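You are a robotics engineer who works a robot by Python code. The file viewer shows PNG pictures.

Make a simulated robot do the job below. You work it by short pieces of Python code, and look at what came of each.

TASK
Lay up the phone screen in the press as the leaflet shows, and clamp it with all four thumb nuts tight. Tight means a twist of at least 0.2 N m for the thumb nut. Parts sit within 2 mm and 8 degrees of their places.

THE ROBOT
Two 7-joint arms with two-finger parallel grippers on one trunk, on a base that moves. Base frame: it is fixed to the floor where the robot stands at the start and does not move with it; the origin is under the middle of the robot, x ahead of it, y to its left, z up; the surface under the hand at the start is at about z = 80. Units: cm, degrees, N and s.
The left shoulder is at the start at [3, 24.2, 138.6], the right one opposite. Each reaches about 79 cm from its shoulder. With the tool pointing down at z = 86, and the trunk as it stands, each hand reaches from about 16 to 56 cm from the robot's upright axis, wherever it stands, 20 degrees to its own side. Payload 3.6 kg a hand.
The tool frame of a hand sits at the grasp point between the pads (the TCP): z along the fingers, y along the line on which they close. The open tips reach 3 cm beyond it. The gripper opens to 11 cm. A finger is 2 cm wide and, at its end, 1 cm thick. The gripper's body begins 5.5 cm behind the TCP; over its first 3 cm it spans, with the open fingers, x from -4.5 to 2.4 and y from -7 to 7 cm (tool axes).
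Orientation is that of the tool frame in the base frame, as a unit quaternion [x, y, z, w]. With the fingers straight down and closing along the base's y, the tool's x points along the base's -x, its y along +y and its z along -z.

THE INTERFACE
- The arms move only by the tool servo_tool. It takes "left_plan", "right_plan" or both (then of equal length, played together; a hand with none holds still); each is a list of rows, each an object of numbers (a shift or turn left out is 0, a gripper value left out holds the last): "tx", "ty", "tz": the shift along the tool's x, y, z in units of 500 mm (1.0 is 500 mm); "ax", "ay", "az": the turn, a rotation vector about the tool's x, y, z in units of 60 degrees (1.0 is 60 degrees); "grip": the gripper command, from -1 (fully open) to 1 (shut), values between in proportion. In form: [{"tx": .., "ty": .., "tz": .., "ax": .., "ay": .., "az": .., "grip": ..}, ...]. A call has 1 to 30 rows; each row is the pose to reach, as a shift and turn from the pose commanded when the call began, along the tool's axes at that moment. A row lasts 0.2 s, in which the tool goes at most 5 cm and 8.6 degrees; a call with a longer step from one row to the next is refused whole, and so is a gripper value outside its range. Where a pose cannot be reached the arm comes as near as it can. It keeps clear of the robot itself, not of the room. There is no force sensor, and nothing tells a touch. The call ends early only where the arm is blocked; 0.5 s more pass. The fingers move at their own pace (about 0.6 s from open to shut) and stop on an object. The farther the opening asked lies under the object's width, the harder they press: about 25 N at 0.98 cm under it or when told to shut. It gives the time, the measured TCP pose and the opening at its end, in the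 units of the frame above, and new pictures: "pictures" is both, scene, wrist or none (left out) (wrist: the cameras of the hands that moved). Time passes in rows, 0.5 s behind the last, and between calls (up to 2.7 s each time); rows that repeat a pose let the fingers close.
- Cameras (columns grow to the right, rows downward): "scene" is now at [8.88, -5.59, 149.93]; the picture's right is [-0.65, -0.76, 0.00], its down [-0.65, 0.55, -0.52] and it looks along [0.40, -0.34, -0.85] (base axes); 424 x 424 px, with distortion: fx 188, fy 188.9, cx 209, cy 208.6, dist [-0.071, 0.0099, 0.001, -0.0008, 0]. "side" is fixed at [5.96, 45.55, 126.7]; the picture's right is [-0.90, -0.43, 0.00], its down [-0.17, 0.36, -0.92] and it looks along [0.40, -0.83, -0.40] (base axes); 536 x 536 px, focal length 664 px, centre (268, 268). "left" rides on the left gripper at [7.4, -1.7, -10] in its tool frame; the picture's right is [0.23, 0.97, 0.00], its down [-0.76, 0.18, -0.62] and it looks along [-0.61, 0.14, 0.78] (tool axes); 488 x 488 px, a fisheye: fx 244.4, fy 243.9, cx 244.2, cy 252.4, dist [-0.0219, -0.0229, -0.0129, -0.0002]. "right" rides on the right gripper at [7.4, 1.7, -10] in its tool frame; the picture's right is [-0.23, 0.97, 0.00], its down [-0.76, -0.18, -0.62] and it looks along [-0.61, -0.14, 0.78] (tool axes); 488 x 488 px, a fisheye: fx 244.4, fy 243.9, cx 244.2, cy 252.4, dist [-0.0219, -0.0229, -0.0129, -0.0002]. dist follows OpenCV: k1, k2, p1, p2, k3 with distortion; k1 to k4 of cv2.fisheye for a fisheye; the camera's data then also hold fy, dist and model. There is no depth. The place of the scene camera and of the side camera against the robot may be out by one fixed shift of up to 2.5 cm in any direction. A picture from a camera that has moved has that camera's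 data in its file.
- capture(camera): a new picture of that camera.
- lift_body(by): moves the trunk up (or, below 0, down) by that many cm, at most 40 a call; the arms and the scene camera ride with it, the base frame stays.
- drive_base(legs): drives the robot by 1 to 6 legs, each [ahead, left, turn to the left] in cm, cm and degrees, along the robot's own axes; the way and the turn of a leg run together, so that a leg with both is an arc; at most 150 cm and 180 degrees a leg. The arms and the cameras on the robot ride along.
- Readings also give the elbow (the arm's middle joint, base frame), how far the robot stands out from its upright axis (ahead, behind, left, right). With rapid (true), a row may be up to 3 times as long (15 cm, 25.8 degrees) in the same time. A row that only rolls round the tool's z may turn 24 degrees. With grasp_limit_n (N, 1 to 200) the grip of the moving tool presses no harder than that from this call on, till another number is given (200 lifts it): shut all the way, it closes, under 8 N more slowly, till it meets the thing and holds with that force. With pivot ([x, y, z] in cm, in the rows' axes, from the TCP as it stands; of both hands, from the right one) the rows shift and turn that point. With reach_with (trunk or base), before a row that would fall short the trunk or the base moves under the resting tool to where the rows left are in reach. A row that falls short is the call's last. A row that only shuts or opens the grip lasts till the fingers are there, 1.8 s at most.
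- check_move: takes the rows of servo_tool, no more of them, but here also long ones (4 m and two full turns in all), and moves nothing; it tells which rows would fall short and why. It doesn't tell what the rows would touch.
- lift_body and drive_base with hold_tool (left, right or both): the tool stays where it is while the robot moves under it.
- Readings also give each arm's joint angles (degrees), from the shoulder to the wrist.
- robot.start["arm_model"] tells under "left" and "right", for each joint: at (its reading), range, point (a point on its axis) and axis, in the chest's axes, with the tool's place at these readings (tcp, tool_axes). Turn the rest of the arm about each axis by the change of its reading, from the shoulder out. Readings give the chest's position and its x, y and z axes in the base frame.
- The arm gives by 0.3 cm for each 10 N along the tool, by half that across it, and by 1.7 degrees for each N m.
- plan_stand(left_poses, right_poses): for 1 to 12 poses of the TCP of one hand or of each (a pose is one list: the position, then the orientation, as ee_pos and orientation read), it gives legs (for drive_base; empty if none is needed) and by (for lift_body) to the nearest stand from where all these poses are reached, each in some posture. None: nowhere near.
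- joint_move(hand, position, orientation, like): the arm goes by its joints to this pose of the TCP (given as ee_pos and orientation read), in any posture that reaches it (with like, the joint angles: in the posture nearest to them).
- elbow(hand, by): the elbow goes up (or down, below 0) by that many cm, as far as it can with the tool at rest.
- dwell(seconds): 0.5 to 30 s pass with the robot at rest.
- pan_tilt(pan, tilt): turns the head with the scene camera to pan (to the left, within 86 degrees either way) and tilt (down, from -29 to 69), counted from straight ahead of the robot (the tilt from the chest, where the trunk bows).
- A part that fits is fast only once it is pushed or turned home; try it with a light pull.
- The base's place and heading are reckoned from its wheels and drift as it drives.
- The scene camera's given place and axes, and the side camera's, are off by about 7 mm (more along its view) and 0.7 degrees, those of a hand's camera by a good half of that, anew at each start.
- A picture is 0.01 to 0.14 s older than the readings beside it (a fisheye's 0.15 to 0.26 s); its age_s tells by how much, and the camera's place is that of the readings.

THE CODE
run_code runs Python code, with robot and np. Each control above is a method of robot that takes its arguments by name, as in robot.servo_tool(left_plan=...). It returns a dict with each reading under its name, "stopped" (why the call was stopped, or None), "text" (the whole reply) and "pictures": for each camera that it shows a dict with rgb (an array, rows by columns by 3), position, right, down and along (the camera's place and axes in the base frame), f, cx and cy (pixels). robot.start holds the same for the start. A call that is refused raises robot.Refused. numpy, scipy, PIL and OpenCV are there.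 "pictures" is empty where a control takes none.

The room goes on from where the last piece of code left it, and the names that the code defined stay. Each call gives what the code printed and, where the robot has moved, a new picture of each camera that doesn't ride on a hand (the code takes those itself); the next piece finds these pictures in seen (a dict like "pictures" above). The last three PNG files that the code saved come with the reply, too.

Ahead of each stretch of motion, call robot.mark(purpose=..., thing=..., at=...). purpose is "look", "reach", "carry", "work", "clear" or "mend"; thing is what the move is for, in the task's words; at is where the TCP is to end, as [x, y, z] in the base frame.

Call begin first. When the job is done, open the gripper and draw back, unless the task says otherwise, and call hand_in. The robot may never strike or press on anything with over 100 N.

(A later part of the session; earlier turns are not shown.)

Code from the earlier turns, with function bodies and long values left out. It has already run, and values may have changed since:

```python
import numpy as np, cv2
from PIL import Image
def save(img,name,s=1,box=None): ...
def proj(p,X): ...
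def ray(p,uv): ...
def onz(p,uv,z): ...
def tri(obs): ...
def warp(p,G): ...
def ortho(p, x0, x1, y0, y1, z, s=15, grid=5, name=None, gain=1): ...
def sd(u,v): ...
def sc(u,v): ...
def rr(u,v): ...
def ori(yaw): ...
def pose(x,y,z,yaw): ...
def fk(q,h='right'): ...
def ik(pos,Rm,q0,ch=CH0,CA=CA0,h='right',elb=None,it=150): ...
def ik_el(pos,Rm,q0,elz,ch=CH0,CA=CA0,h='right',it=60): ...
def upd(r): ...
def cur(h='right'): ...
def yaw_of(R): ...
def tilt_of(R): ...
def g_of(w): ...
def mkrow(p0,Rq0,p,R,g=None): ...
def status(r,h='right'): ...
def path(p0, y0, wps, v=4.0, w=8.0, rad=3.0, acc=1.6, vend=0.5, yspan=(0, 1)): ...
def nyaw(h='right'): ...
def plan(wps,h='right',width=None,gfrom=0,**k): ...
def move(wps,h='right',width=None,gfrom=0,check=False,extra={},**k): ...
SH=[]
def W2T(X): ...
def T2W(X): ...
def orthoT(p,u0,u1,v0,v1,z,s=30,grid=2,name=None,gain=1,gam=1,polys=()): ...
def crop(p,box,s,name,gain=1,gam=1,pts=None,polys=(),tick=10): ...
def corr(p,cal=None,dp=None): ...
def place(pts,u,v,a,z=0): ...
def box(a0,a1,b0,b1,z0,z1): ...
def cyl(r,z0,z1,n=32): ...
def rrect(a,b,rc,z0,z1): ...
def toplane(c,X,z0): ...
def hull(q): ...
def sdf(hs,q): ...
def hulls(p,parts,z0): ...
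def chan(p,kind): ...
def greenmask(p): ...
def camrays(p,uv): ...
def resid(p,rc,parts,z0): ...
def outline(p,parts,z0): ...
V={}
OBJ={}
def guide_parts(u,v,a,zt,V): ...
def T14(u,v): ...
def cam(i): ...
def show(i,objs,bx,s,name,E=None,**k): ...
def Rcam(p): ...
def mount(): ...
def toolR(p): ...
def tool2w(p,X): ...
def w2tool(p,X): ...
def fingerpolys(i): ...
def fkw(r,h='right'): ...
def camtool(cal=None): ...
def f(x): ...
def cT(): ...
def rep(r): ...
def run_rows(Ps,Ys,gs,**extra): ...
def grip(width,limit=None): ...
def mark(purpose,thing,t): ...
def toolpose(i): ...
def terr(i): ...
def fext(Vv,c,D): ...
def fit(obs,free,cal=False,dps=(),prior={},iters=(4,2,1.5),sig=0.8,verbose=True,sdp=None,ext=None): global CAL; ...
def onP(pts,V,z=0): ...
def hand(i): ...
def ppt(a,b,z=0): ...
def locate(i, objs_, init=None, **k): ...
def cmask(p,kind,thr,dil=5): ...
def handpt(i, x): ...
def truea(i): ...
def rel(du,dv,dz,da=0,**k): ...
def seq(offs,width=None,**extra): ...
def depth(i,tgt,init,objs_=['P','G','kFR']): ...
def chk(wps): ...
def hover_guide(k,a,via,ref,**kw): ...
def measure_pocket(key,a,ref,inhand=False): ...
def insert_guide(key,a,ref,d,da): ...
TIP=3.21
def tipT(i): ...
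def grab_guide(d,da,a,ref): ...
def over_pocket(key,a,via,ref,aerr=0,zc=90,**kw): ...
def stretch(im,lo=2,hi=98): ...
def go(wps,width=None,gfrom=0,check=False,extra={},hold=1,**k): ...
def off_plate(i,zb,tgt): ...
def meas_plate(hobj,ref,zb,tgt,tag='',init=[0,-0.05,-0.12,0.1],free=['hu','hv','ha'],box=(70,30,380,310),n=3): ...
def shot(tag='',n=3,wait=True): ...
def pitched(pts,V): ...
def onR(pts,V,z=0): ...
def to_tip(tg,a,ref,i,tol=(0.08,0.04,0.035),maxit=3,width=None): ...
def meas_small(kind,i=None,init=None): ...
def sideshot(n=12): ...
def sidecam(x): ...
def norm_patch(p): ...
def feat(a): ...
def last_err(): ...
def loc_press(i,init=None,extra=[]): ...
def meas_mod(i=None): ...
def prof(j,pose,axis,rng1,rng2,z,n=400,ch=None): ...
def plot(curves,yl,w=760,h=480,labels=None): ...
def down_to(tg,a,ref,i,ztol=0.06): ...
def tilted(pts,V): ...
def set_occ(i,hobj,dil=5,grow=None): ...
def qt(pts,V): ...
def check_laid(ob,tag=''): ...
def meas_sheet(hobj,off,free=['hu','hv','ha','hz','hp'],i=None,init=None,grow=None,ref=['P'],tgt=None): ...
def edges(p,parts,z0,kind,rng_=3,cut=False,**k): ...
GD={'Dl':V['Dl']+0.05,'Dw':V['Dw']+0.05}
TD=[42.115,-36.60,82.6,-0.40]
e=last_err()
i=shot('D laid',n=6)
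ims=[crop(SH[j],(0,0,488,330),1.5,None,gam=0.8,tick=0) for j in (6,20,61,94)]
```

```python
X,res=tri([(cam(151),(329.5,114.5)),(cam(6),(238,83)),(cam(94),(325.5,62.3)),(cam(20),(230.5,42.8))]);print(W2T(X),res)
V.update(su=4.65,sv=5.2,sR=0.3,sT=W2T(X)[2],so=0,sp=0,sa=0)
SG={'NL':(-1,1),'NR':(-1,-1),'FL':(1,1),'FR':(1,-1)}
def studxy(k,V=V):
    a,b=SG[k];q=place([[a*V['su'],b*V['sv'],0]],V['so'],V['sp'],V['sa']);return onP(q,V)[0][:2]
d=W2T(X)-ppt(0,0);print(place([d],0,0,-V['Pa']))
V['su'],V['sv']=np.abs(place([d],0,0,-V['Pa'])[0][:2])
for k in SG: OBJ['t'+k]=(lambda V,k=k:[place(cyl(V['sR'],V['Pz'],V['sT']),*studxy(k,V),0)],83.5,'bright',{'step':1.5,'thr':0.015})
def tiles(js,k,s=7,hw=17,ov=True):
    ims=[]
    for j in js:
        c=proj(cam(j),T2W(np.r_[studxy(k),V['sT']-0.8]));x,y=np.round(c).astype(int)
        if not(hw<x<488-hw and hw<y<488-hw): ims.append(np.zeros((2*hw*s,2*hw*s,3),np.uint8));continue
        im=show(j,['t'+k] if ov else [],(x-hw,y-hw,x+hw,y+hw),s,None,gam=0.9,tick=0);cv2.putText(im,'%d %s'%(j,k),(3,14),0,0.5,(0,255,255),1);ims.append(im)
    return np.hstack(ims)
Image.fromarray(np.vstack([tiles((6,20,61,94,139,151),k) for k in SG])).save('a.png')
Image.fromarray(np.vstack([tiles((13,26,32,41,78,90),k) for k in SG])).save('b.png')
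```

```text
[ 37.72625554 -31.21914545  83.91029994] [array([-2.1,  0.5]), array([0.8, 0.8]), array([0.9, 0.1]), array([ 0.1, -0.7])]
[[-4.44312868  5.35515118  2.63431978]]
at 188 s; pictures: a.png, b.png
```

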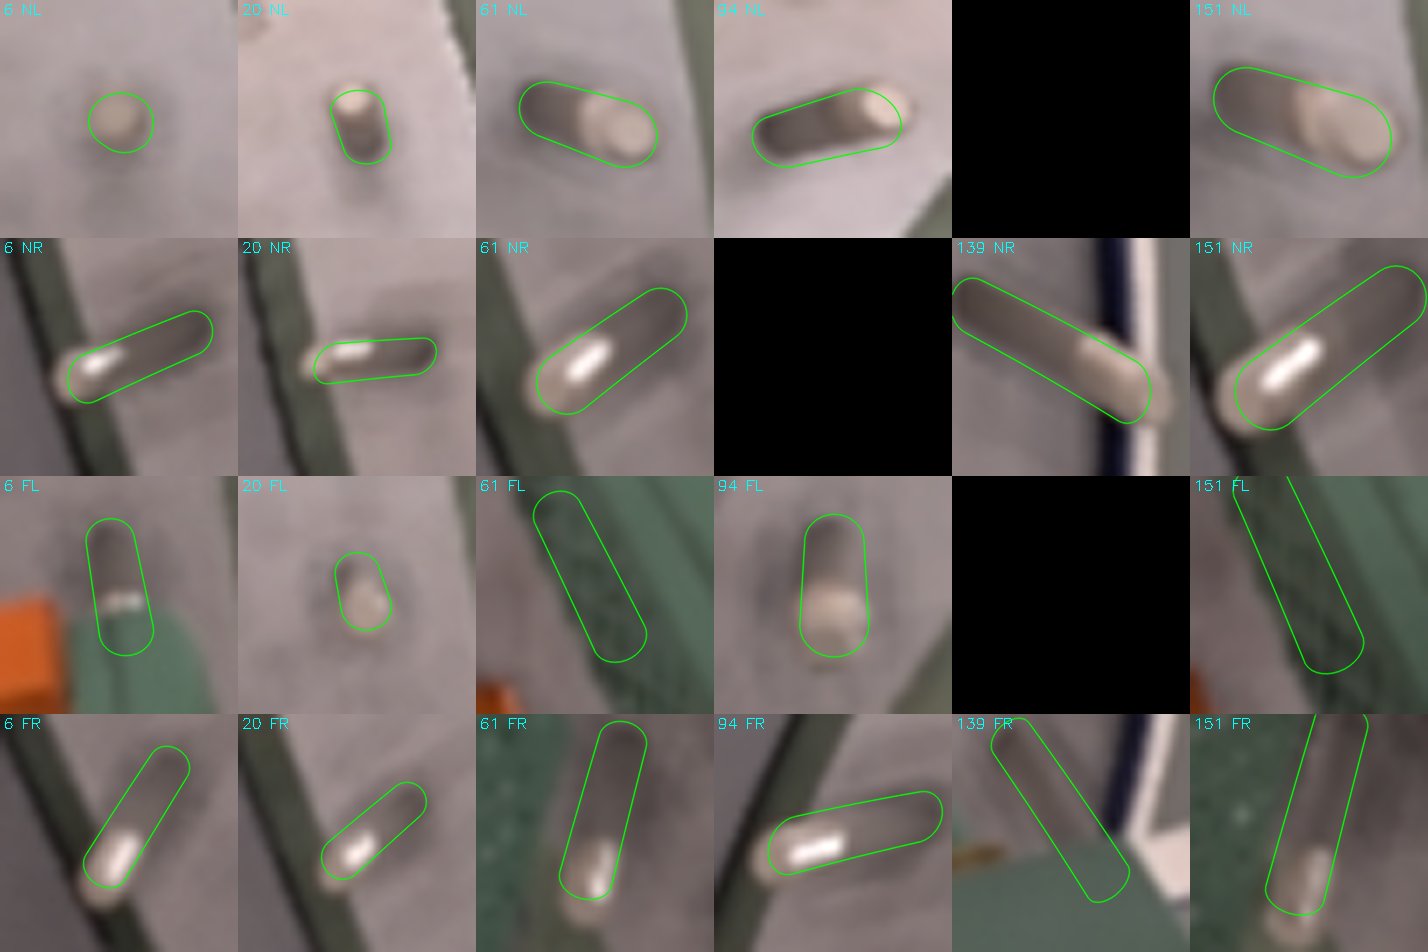

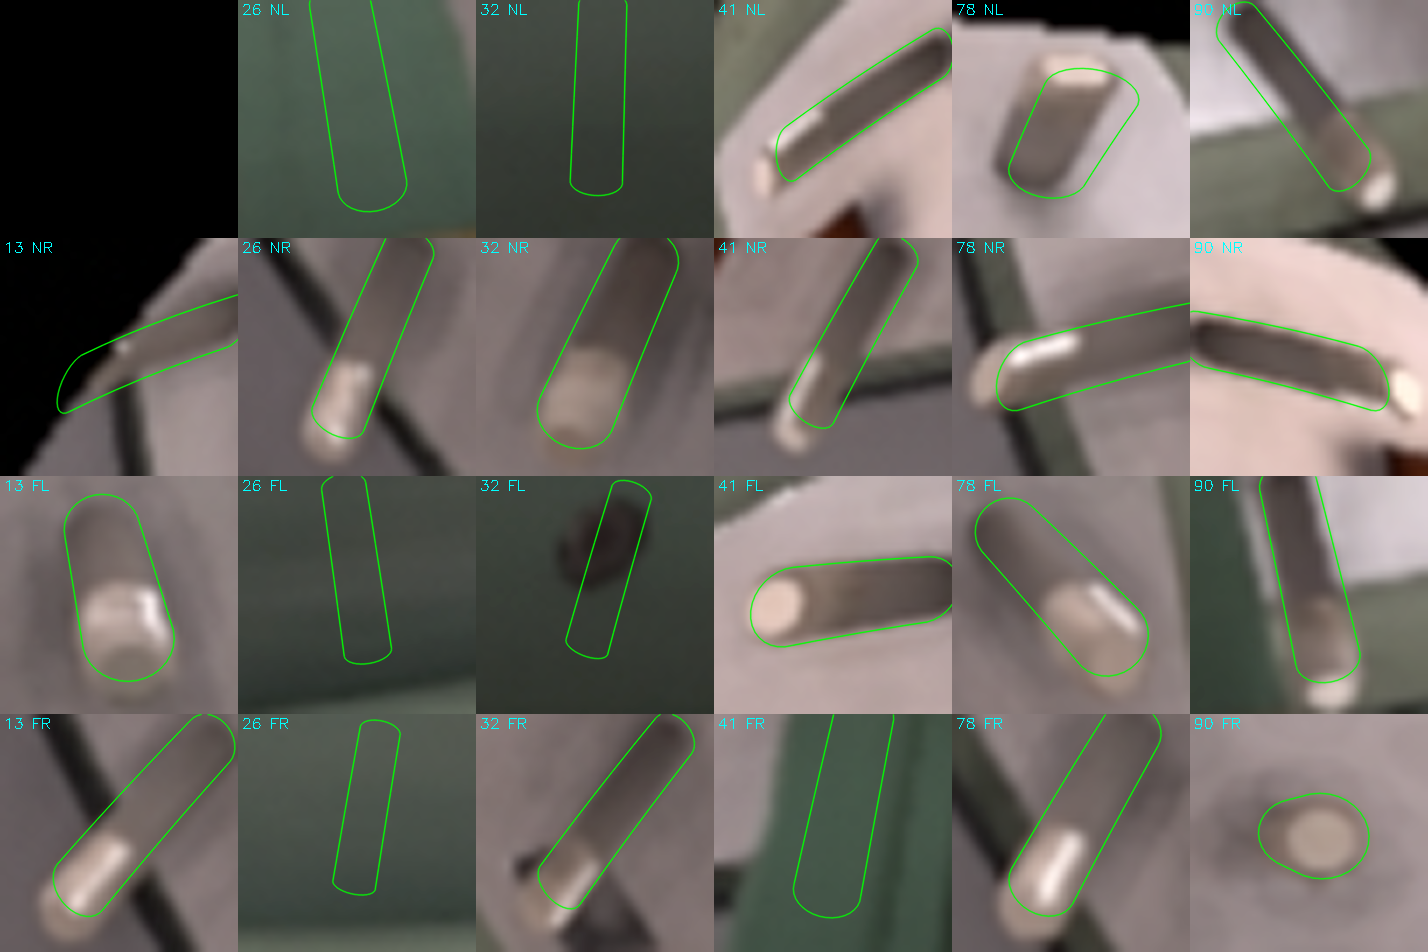

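```python
obs=[(6,'NL',117,118),(20,'NL',114,99),(61,'NL',156,133),(94,'NL',170,104),(151,'NL',182,138),(6,'NR',70,144),(20,'NR',76,129),(61,'NR',72,156),(139,'NR',204,164),(151,'NR',50,172),(20,'FL',128,134),(94,'FL',119,169),(6,'FR',100,179),(20,'FR',97,162),(94,'FR',56,147),(41,'NL',51,175),(90,'NL',188,188),(26,'NR',89,202),(32,'NR',96,202),(41,'NR',77,200),(78,'NR',33,145),(90,'NR',216,154),(41,'FL',63,131),(78,'FL',166,196),(90,'FL',141,214),(13,'FL',131,196),(13,'FR',66,204),(78,'FR',73,202),(90,'FR',130,124)]
SO=[]
for j,k,x,y in obs:
    c=np.round(proj(cam(j),T2W(np.r_[studxy(k),V['sT']-0.8]))).astype(int)-17
    SO.append((j,k,c+(np.array([x,y])+0.5)/7-0.5))
from scipy.optimize import least_squares
ks=['su','sv','sT','so','sp','sa'];cams={j:cam(j) for j,_,_ in SO}
def f(x):
    W=V|dict(zip(ks,x));return np.concatenate([proj(cams[j],T2W(np.r_[studxy(k,W),W['sT']]))-uv for j,k,uv in SO])
r=least_squares(f,[V[k] for k in ks],loss='soft_l1',f_scale=0.4);V.update(zip(ks,r.x));print(np.round(r.x,3));print(np.round(r.fun.reshape(-1,2),1).tolist())
for k in SG:print(k,studxy(k),W2T(tri([(cams[j],uv) for j,kk,uv in SO if kk==k])[0]))
for k in SG: OBJ['t'+k]=(lambda V,k=k:[place(np.vstack([cyl(V['sR'],V['Pz'],V['sT']-0.25),cyl(0.21,V['sT'],V['sT'])]),*studxy(k,V),0)],83.5,'bright',{'step':1.5,'thr':0.015})
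Image.fromarray(np.vstack([tiles((6,20,61,94,139,151),k) for k in SG])).save('a.png')
Image.fromarray(np.vstack([tiles((13,26,32,41,78,90),k) for k in SG])).save('b.png')
```

```text
[ 4.4990e+00  5.3380e+00  8.4336e+01  5.0000e-03 -8.0000e-03  3.0000e-03]
[[-0.2, -0.4], [0.0, 0.1], [0.1, -0.0], [0.0, 0.7], [-0.9, -0.2], [-0.2, 0.0], [0.4, -0.8], [-0.1, -0.5], [-0.0, 0.0], [0.3, -0.5], [0.1, 1.1], [-0.8, 0.0], [-0.6, -0.5], [-0.5, -0.5], [-0.4, -0.6], [-0.1, 0.1], [-1.0, 0.4], [-0.5, 0.8], [-0.5, 0.6], [0.4, -0.3], [0.9, -0.5], [-1.2, -0.5], [-1.0, 0.4], [1.3, -0.7], [-0.5, 0.0], [0.0, -0.2], [-0.9, 0.3], [0.7, 0.7], [-0.6, 0.1]]
NL [ 37.67495093 -31.24409936] [ 37.66896111 -31.25069923  84.35875917]
NR [ 37.59136078 -41.92072726] [ 37.58904962 -41.92662838  84.34760851]
FL [ 46.6730359  -31.31454776] [ 46.66294354 -31.31242868  84.30937196]
FR [ 46.58944575 -41.99117565] [ 46.60914294 -41.97865702  84.30973217]
at 188 s; pictures: a.png, b.png
```

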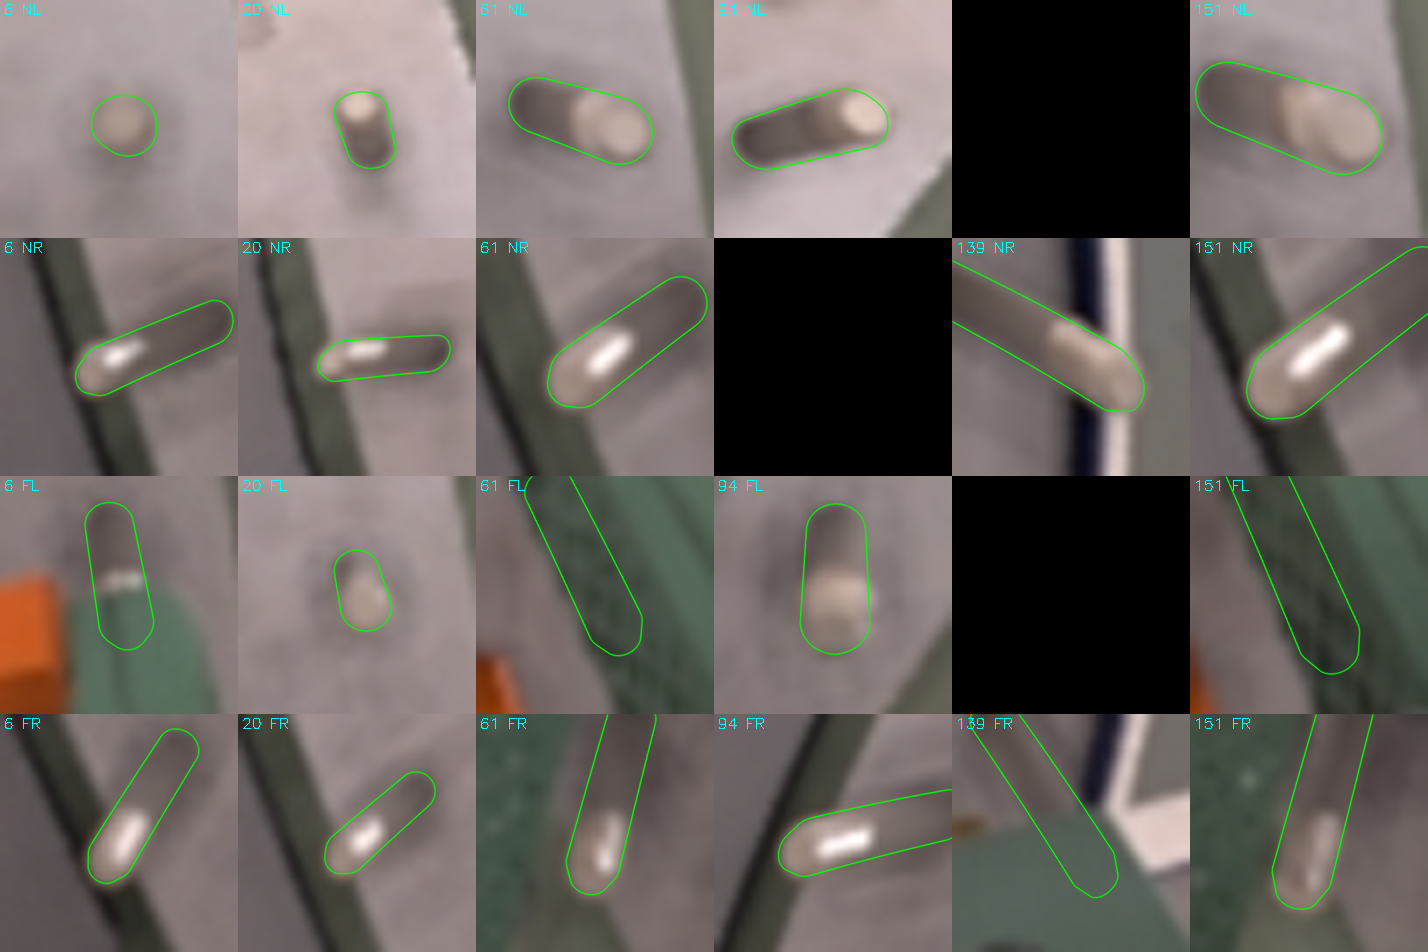

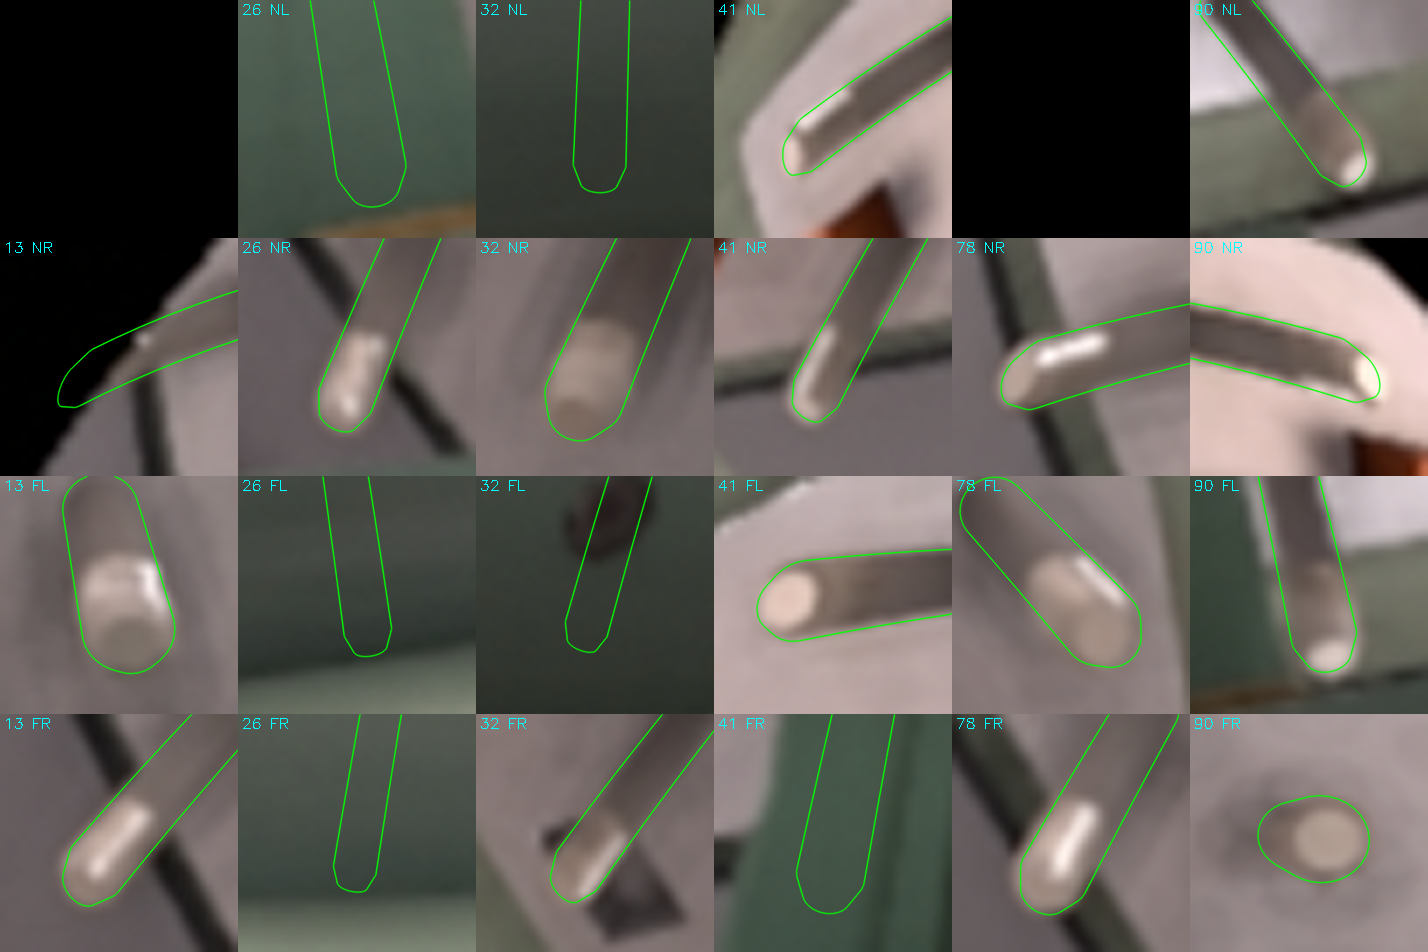

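```python
chk([[43,-36.5,89,0],[52.43,-13.96,88,0],[52.43,-13.96,84.3,0],[32.6,8.1,88,0],[32.6,8.1,84.2,0]])
V.update(qu=0,qv=0,qa=0,qz=0.785,qp=0,qr=0)
mark('reach','spacer',[52.43,-13.96,84.45])
go([[43.2,-36.5,88.8,-0.25],[52.0,-15.5,88.4,-0.3],[52.48,-14.0,85.7,-0.3]],width=3.0,gfrom=0.3,hold=0,extra={'grasp_limit_n':200})
i=shot('s3 hover',n=6)
locate(i,['P','s3'],init=[-0.08,0.05,-0.2,0])
print(tipT(i),truea(i))
show(i,['s3','P'],(60,10,460,330),3,'a.png',gam=0.7)
show(i,['s3'],(200,160,290,250),10,'b.png',gam=0.6)
```

```text
every row is in reach
t 189.9 cmdT [ 52.48 -14.    85.7   -0.3 ] meas-cmd [-0.18 -0.11 -0.1 ] -0.08 tilt [-0.23  0.03] w 3.01 q [ 63  49 -78  94  96 -94  90] elz 111.35 chz 123.53 stop None
shot 152 s3 hover cam-cmd(tool) [ 7.61  1.78 -9.98] rot [-0.    0.15 -0.07]
dp 152 [ 0.03  0.01 -0.    0.03  0.11 -0.02] true-cmd [-0.23  0.07 -0.11  0.03  0.17  0.07]
res 152P:44/0.07 152s3:59/0.10
[ 52.24800418 -13.92751408  82.38114362] -0.2289735806502513
at 190 s; pictures: scene, side, a.png, b.png
```

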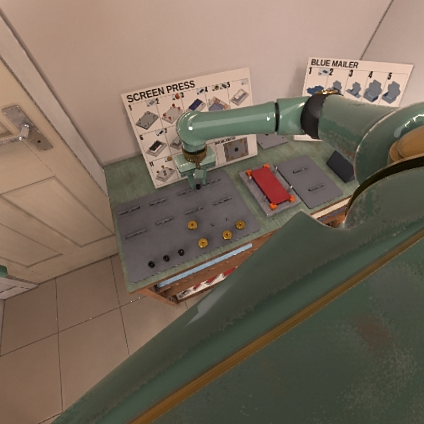

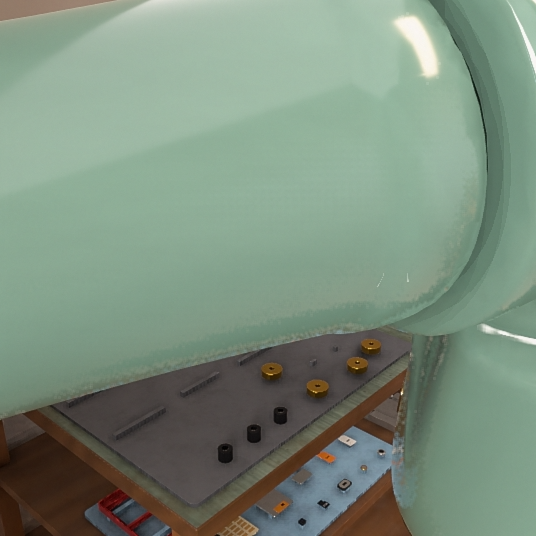

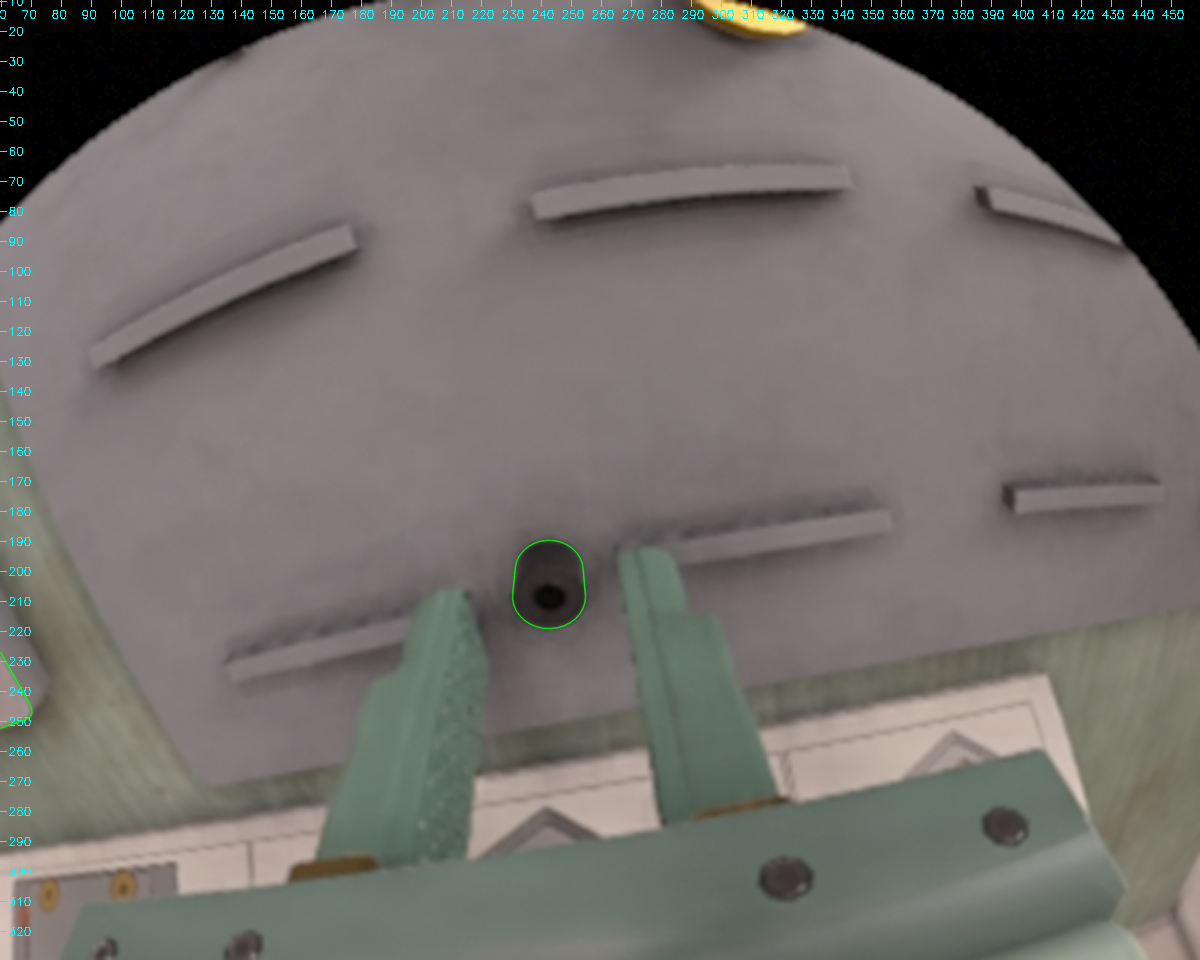

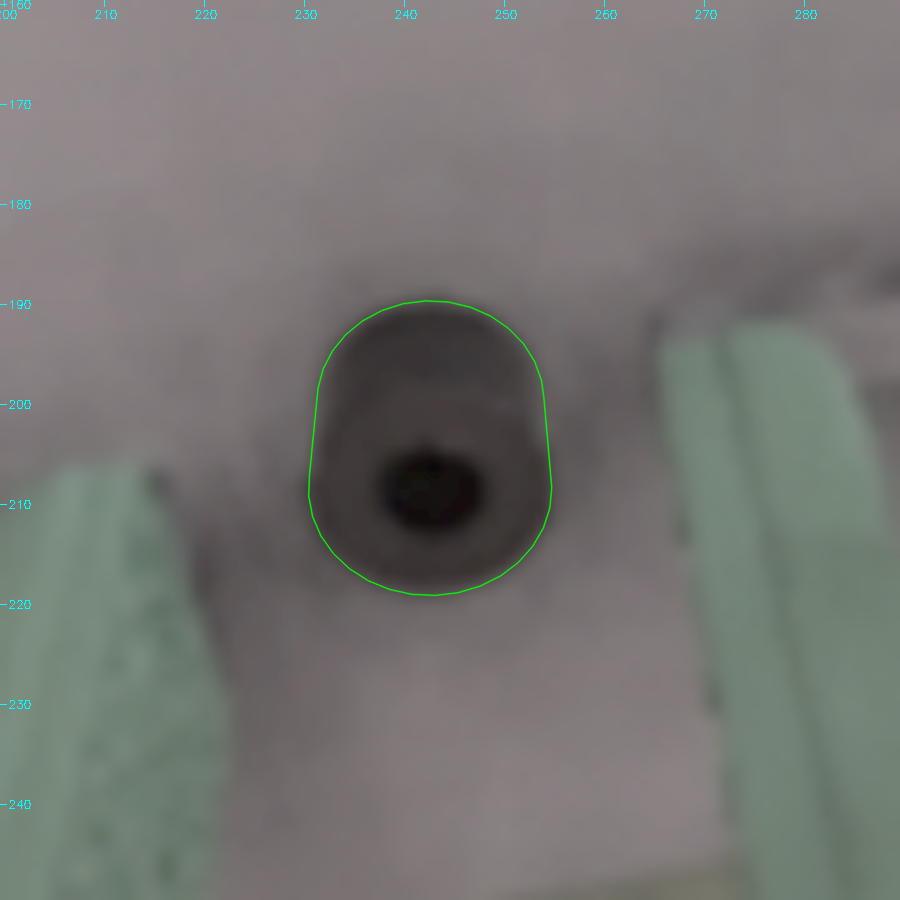

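```python
i=down_to([V['s3u'],V['s3v'],81.08],-0.3,['P','s3'],i,ztol=0.09)
show(i,['s3'],(190,160,300,250),10,'b.png',gam=0.6)
```

```text
t 191.2 cmdT [ 52.66 -14.03  84.43  -0.37] meas-cmd [-0.07  0.    0.14] -0.01 tilt [-0.23  0.03] w 3.01 q [ 62  48 -78  92  94 -92  88] elz 110.98 chz 123.53 stop None
shot 153 down cam-cmd(tool) [  7.48   1.69 -10.06] rot [-0.07  0.18 -0.08]
dp 153 [ 0.03  0.03  0.06  0.02  0.18 -0.02] true-cmd [-0.15  0.07 -0.04  0.09  0.22  0.14]
to go [-0.08  0.01 -0.1 ] -0.07
t 192.2 cmdT [ 52.66 -14.03  84.3   -0.37] meas-cmd [-0.13 -0.1  -0.06] -0.01 tilt [-0.23  0.03] w 3.01 q [ 62  48 -78  92  94 -92  88] elz 110.98 chz 123.53 stop None
shot 154 down cam-cmd(tool) [ 7.47  1.76 -9.98] rot [-0.07  0.18 -0.11]
dp 154 [0.02 0.02 0.04 0.   0.06 0.01] true-cmd [-0.11  0.02 -0.08  0.08  0.21  0.15]
to go [-0.12  0.05  0.07] -0.08
at 193 s; pictures: scene, side, b.png
```

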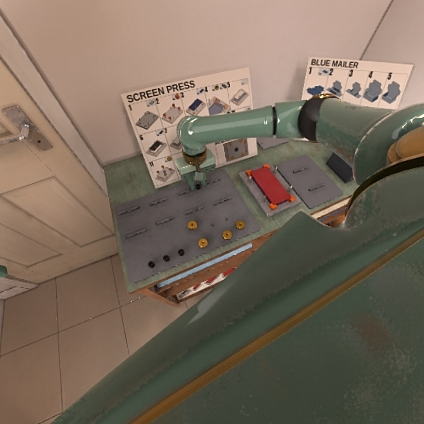

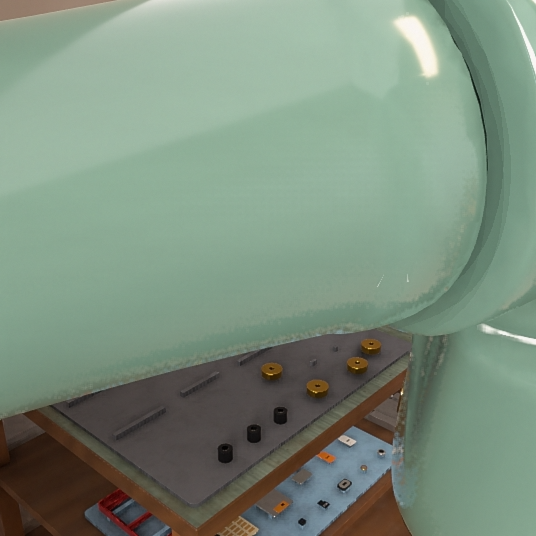

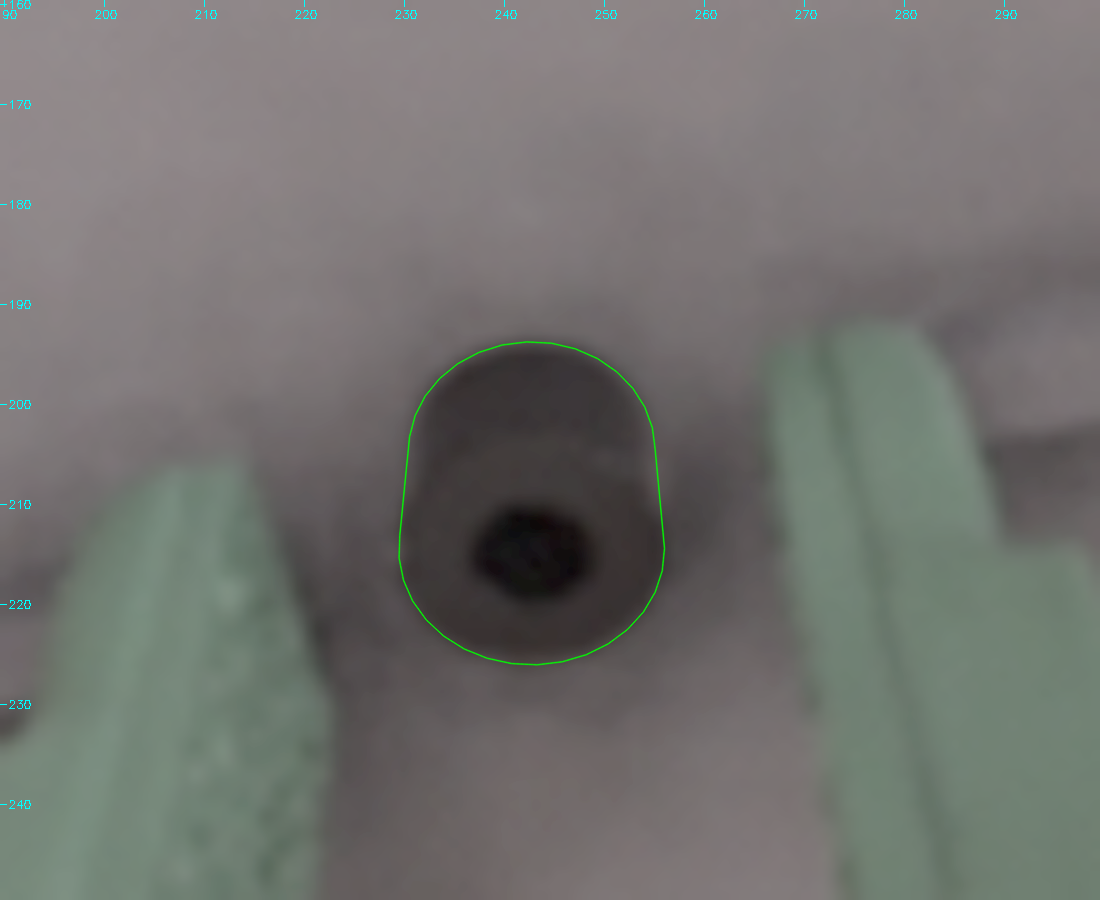

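```python
V.update(shr=0.34)
OBJ['hs']=(lambda V:[place(tilted2(cyl(V['sr'],-V['sH'],0),V),V['hu'],V['hv'],0,V['hz'])],-3,'dark',{'thr':0.008,'step':1.5,'usegm':False})
OBJ['hsh']=(lambda V:[place(cyl(V['shr'],0,0),V['hu'],V['hv'],0,V['hz'])],-2.7,'dark',{'thr':0.004,'step':1,'usegm':False})
def tilted2(pts,V):
    pts=np.array(pts,float);pts[:,0]-=pts[:,2]*np.tan(np.radians(V['hp']));return pts
zs=V['sz']-tipT(i)[2]-TIP;print('expected hz',zs)
V.update(hu=-0.12,hv=0.05,hz=zs,hp=0,hr=0,ha=0);h=hand(i)
fit([(h,'hs'),(h,'hsh')],['hu','hv','shr','sr','hp'],iters=(2,1.5))
grip(0,7)
i=shot('s3 gripped',n=6);h=hand(i)
fit([(h,'hsh')],['hu','hv'],iters=(2,1.5))
show(h,['hs','hsh'],(190,160,300,250),10,'b.png',gam=0.6)
```

```text
expected hz -2.6439715821424903
hu=-0.110(0.01) hv=0.051(0.01) shr=0.348(0.01) sr=0.782(0.01) hp=-0.698(1.11)
res 155hs:66/0.16 155hsh:37/0.20
t 194.0 cmdT [ 52.66 -14.03  84.3   -0.37] meas-cmd [-0.16 -0.14 -0.06] -0.01 tilt [-0.36 -0.07] w 1.55 q [ 62  48 -78  92  94 -92  88] elz 110.98 chz 123.53 stop None
shot 156 s3 gripped cam-cmd(tool) [ 7.42  1.77 -9.99] rot [-0.01  0.33 -0.08]
hu=-0.113(0.01) hv=0.032(0.01)
res 157hsh:37/0.16
at 195 s; pictures: scene, side, b.png
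```

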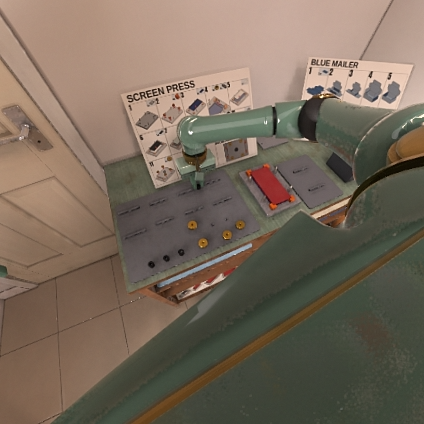

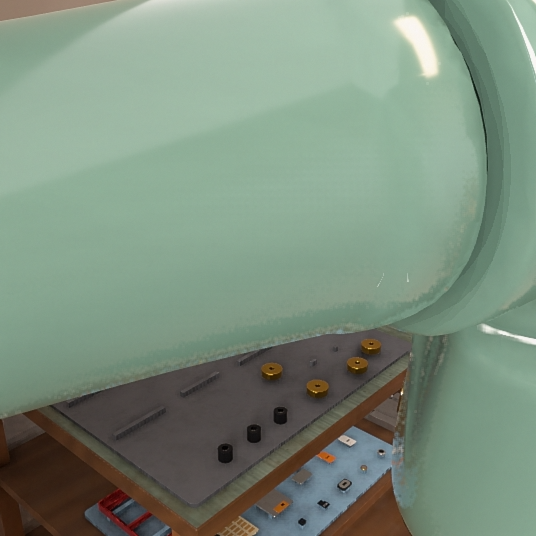

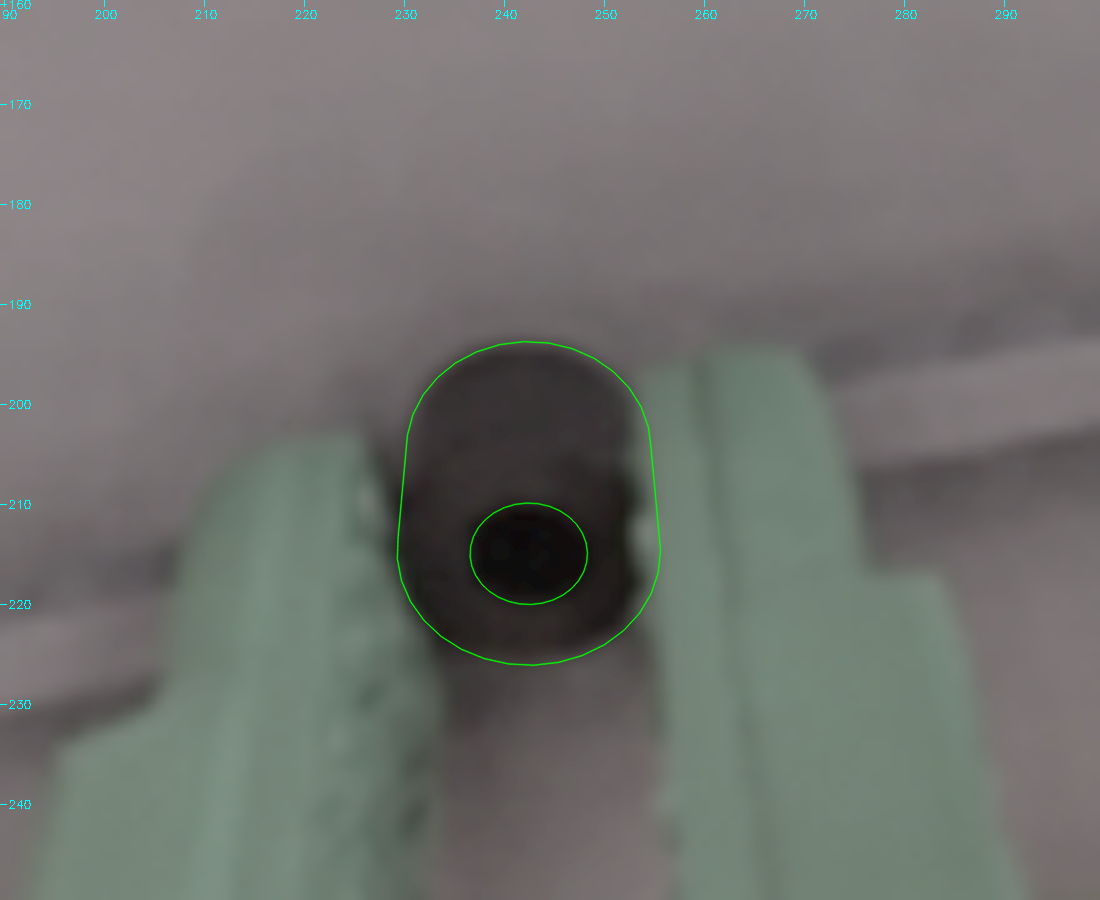

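```python
def meas_stud(k,hole='hsh',body='hs',H=None,i=None,init=None,ref=['P']):
    e=last_err() if init is None else init
    if i is None:i=shot(k,n=6)
    h=hand(i);fit([(h,hole)],['hu','hv'],iters=(2,1.5));locate(i,ref,init=e)
    H=V['sH'] if H is None else H
    b=handpt(i,[V['hu'],V['hv'],V['hz']-H]);d=studxy(k)-b[:2]
    print('d',np.round(d,3),'bottom z',round(b[2],2),'tip',np.round(tipT(i),2))
    pl=outline(cam(i),OBJ['t'+k][0](V),83.5)+outline(cam(h),OBJ[body][0](V),-3)
    a=crop(SH[i],(195,140,295,250),7,None,gam=0.6,polys=pl);b_=crop(SH[i],(195,140,295,250),7,None,gam=0.6,tick=0)
    Image.fromarray(np.hstack([a,b_])).save('b.png');return i,d
def tipfor(k,a=0): 
    o=place([[V['hu'],V['hv'],0]],0,0,a)[0];return studxy(k)-o[:2]
t=tipfor('FR')+[0.07,0.07]
mark('carry','spacer',[t[0],t[1],86.05])
c=cT()
go([[c[0],c[1],88.5,c[3]],[t[0]+1,t[1]+5,90.6,-0.3],[t[0],t[1],90.2,-0.3],[t[0],t[1],88.75,-0.3]],hold=0)
i,d=meas_stud('FR',init=[-0.07,-0.07,-0.1,0])
show(i,['P'],(60,10,460,330),3,'a.png',gam=0.7)
```

```text
t 197.2 cmdT [ 46.77 -41.95  88.75  -0.3 ] meas-cmd [-0.16 -0.09 -0.14] 0.03 tilt [-0.45  0.06] w 1.55 q [ 51  90 -75 100 104 -72  48] elz 121.68 chz 123.53 stop None
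shot 158 FR cam-cmd(tool) [ 7.43  1.65 -9.97] rot [-0.02  0.19 -0.1 ]
hu=-0.088(0.02) hv=0.142(0.02)
res 159hsh:21/0.26
dp 158 [ 0.02  0.04 -0.06 -0.04  0.05 -0.04] true-cmd [-0.12 -0.12 -0.14  0.02  0.23  0.04]
res 158P:141/0.07
d [ 0.028 -0.06 ] bottom z 84.65 tip [ 46.65 -42.07  85.4 ]
at 198 s; pictures: scene, side, b.png, a.png
```

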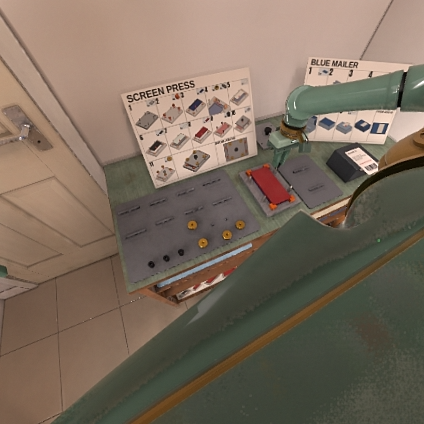

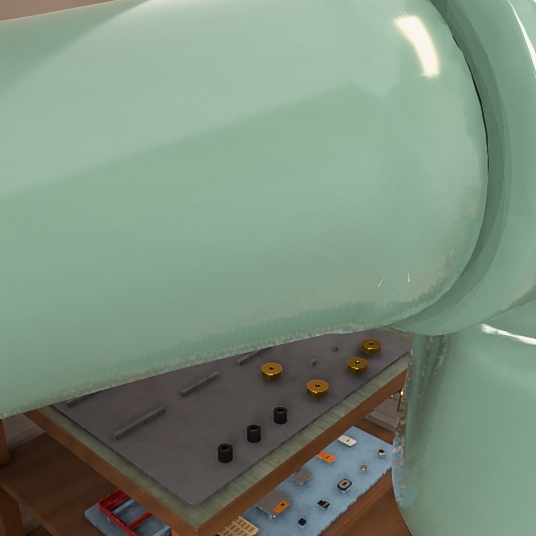

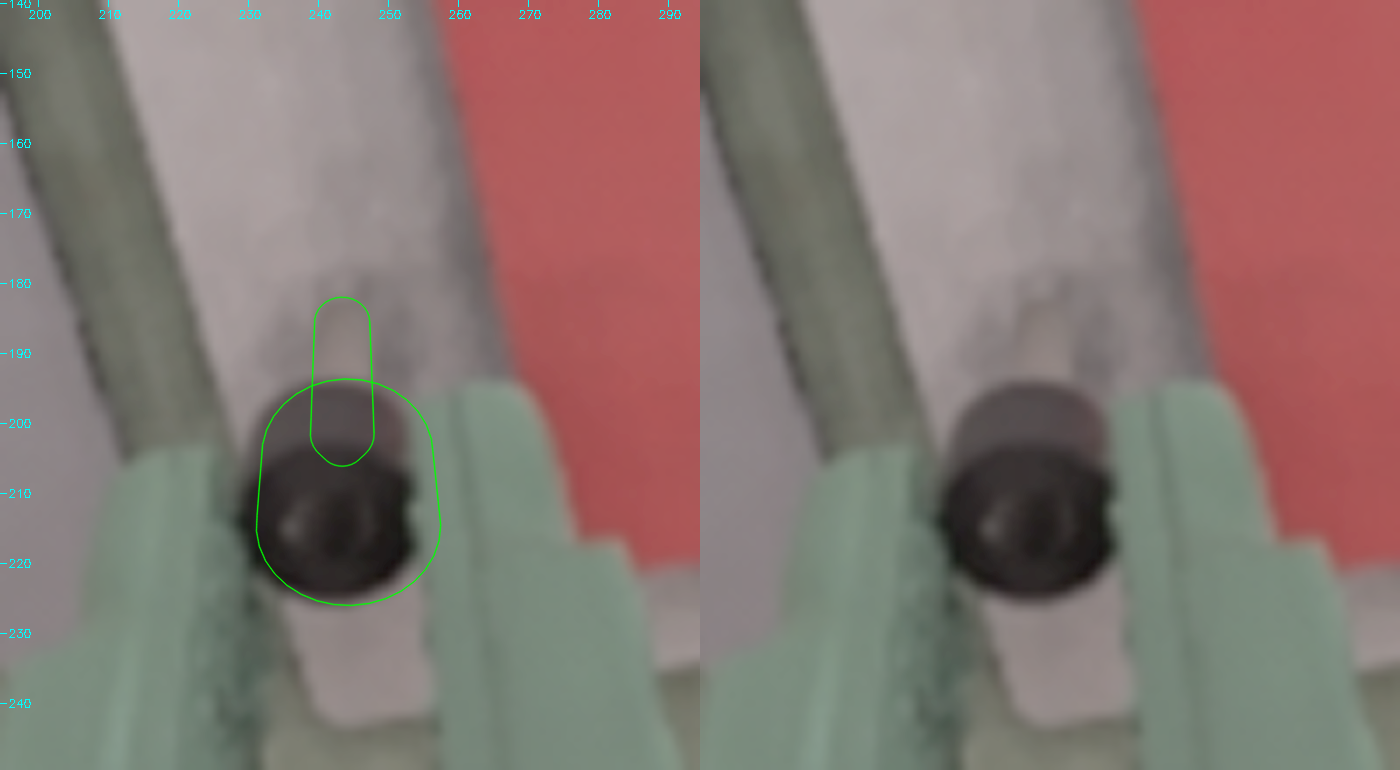

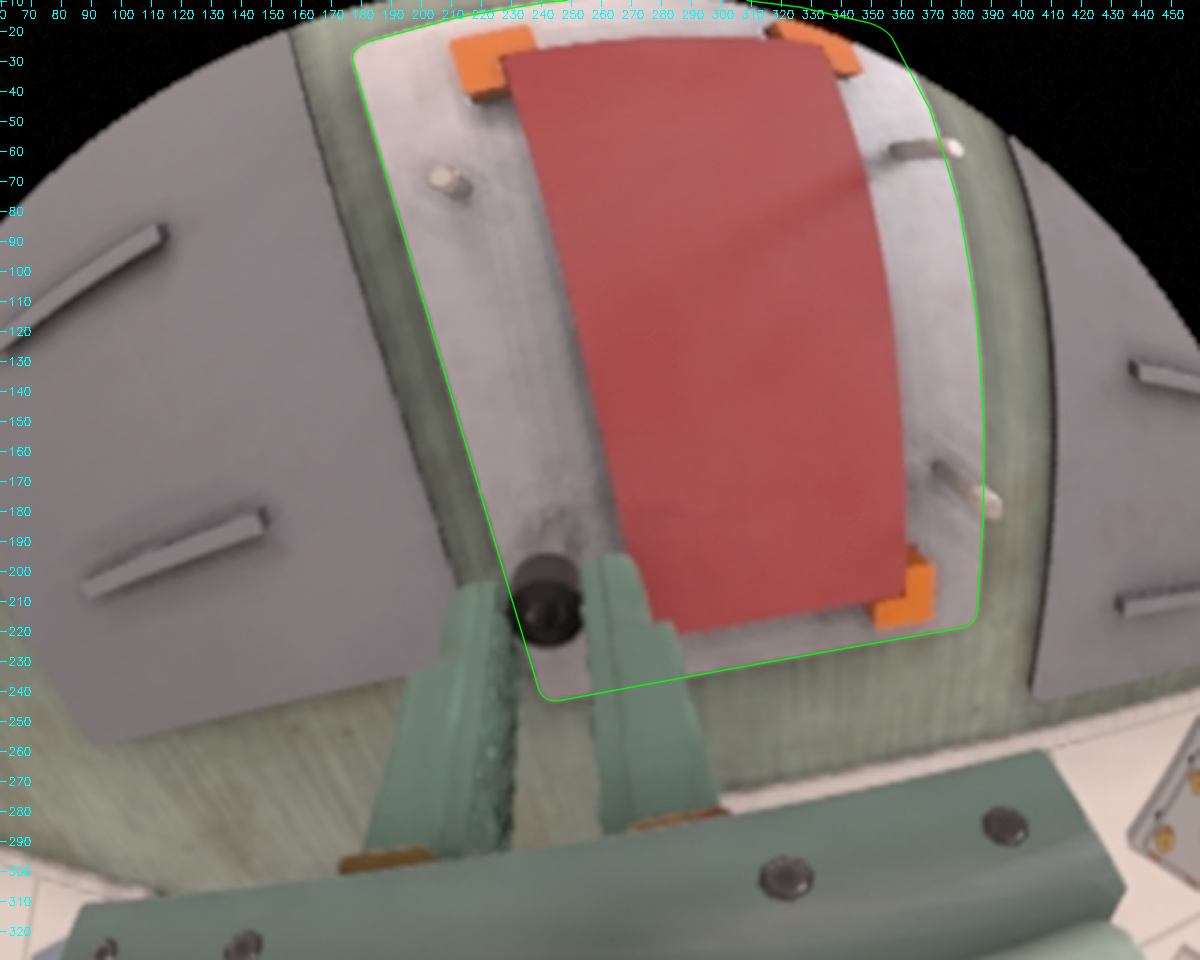

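```python
V.update(hu=-0.113,hv=0.03,hp=0)
i,d=meas_stud('FR',hole='hs',i=158)
```

```text
hu=-0.135(0.01) hv=-0.009(0.01)
res 159hs:61/0.15
dp 158 [ 0.02  0.04 -0.06 -0.04  0.05 -0.04] true-cmd [-0.12 -0.12 -0.14  0.02  0.23  0.04]
res 158P:141/0.07
d [0.075 0.092] bottom z 84.65 tip [ 46.65 -42.07  85.4 ]
at 198 s; pictures: b.png
```

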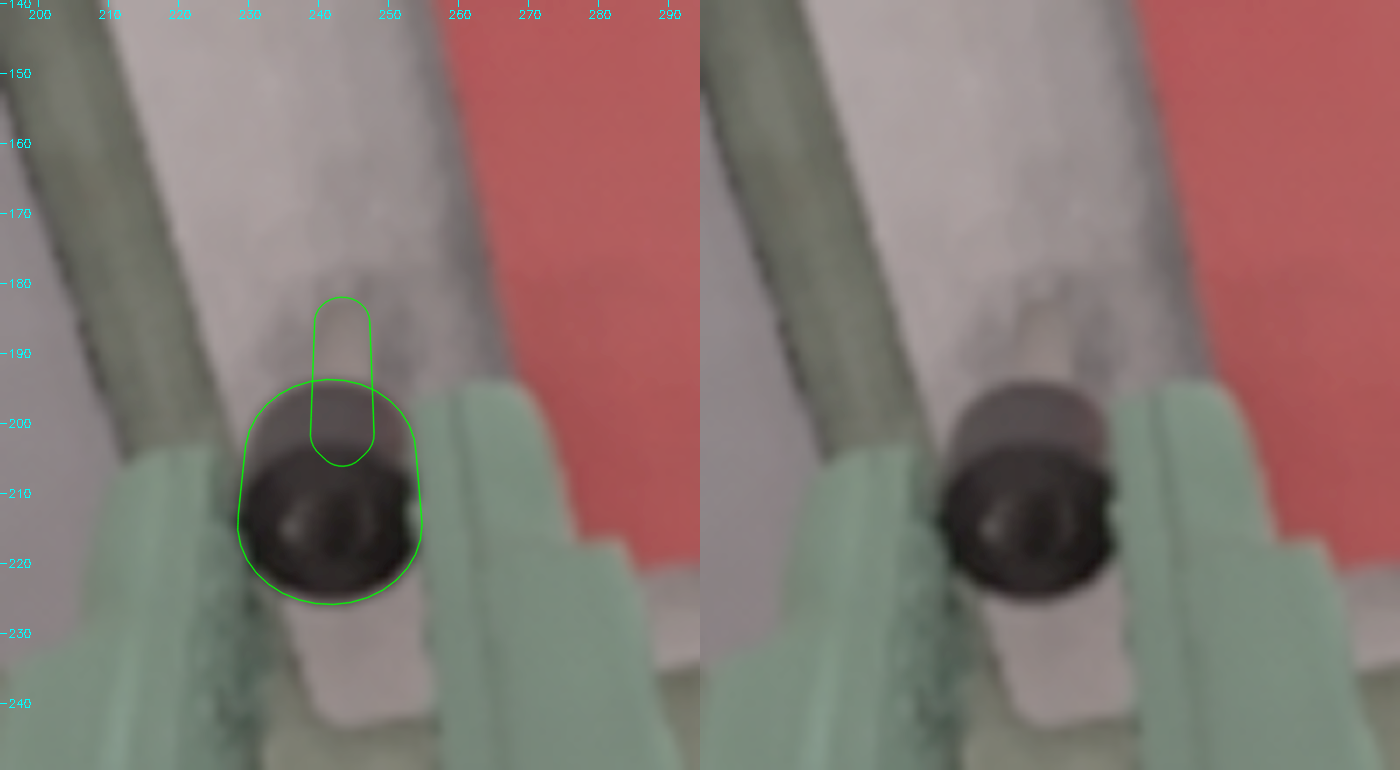

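```python
seq([[0.055,0.06,-0.1],[0.055,0.06,-0.35],[0.055,0.06,-0.7],[0.055,0.06,-1.2]])
i,d=meas_stud('FR',hole='hs')
```

```text
t 198.7 cmdT [ 46.83 -41.89  87.55  -0.3 ] meas-cmd [-0.04  0.07 -0.05] -0.08 tilt [-0.34  0.05] w 1.55 q [ 51  88 -75  99 103 -71  48] elz 121.1 chz 123.53 stop None
shot 160 FR cam-cmd(tool) [ 7.34  1.79 -9.95] rot [-0.08  0.3  -0.  ]
hu=-0.135(0.01) hv=-0.005(0.01)
res 161hs:62/0.17
dp 160 [-0.01  0.01  0.02 -0.06 -0.   -0.02] true-cmd [-0.05 -0.04 -0.16  0.07  0.31  0.02]
res 160P:142/0.06
d [-0.047 -0.056] bottom z 83.44 tip [ 46.78 -41.93  84.18]
at 199 s; pictures: scene, side, b.png
```

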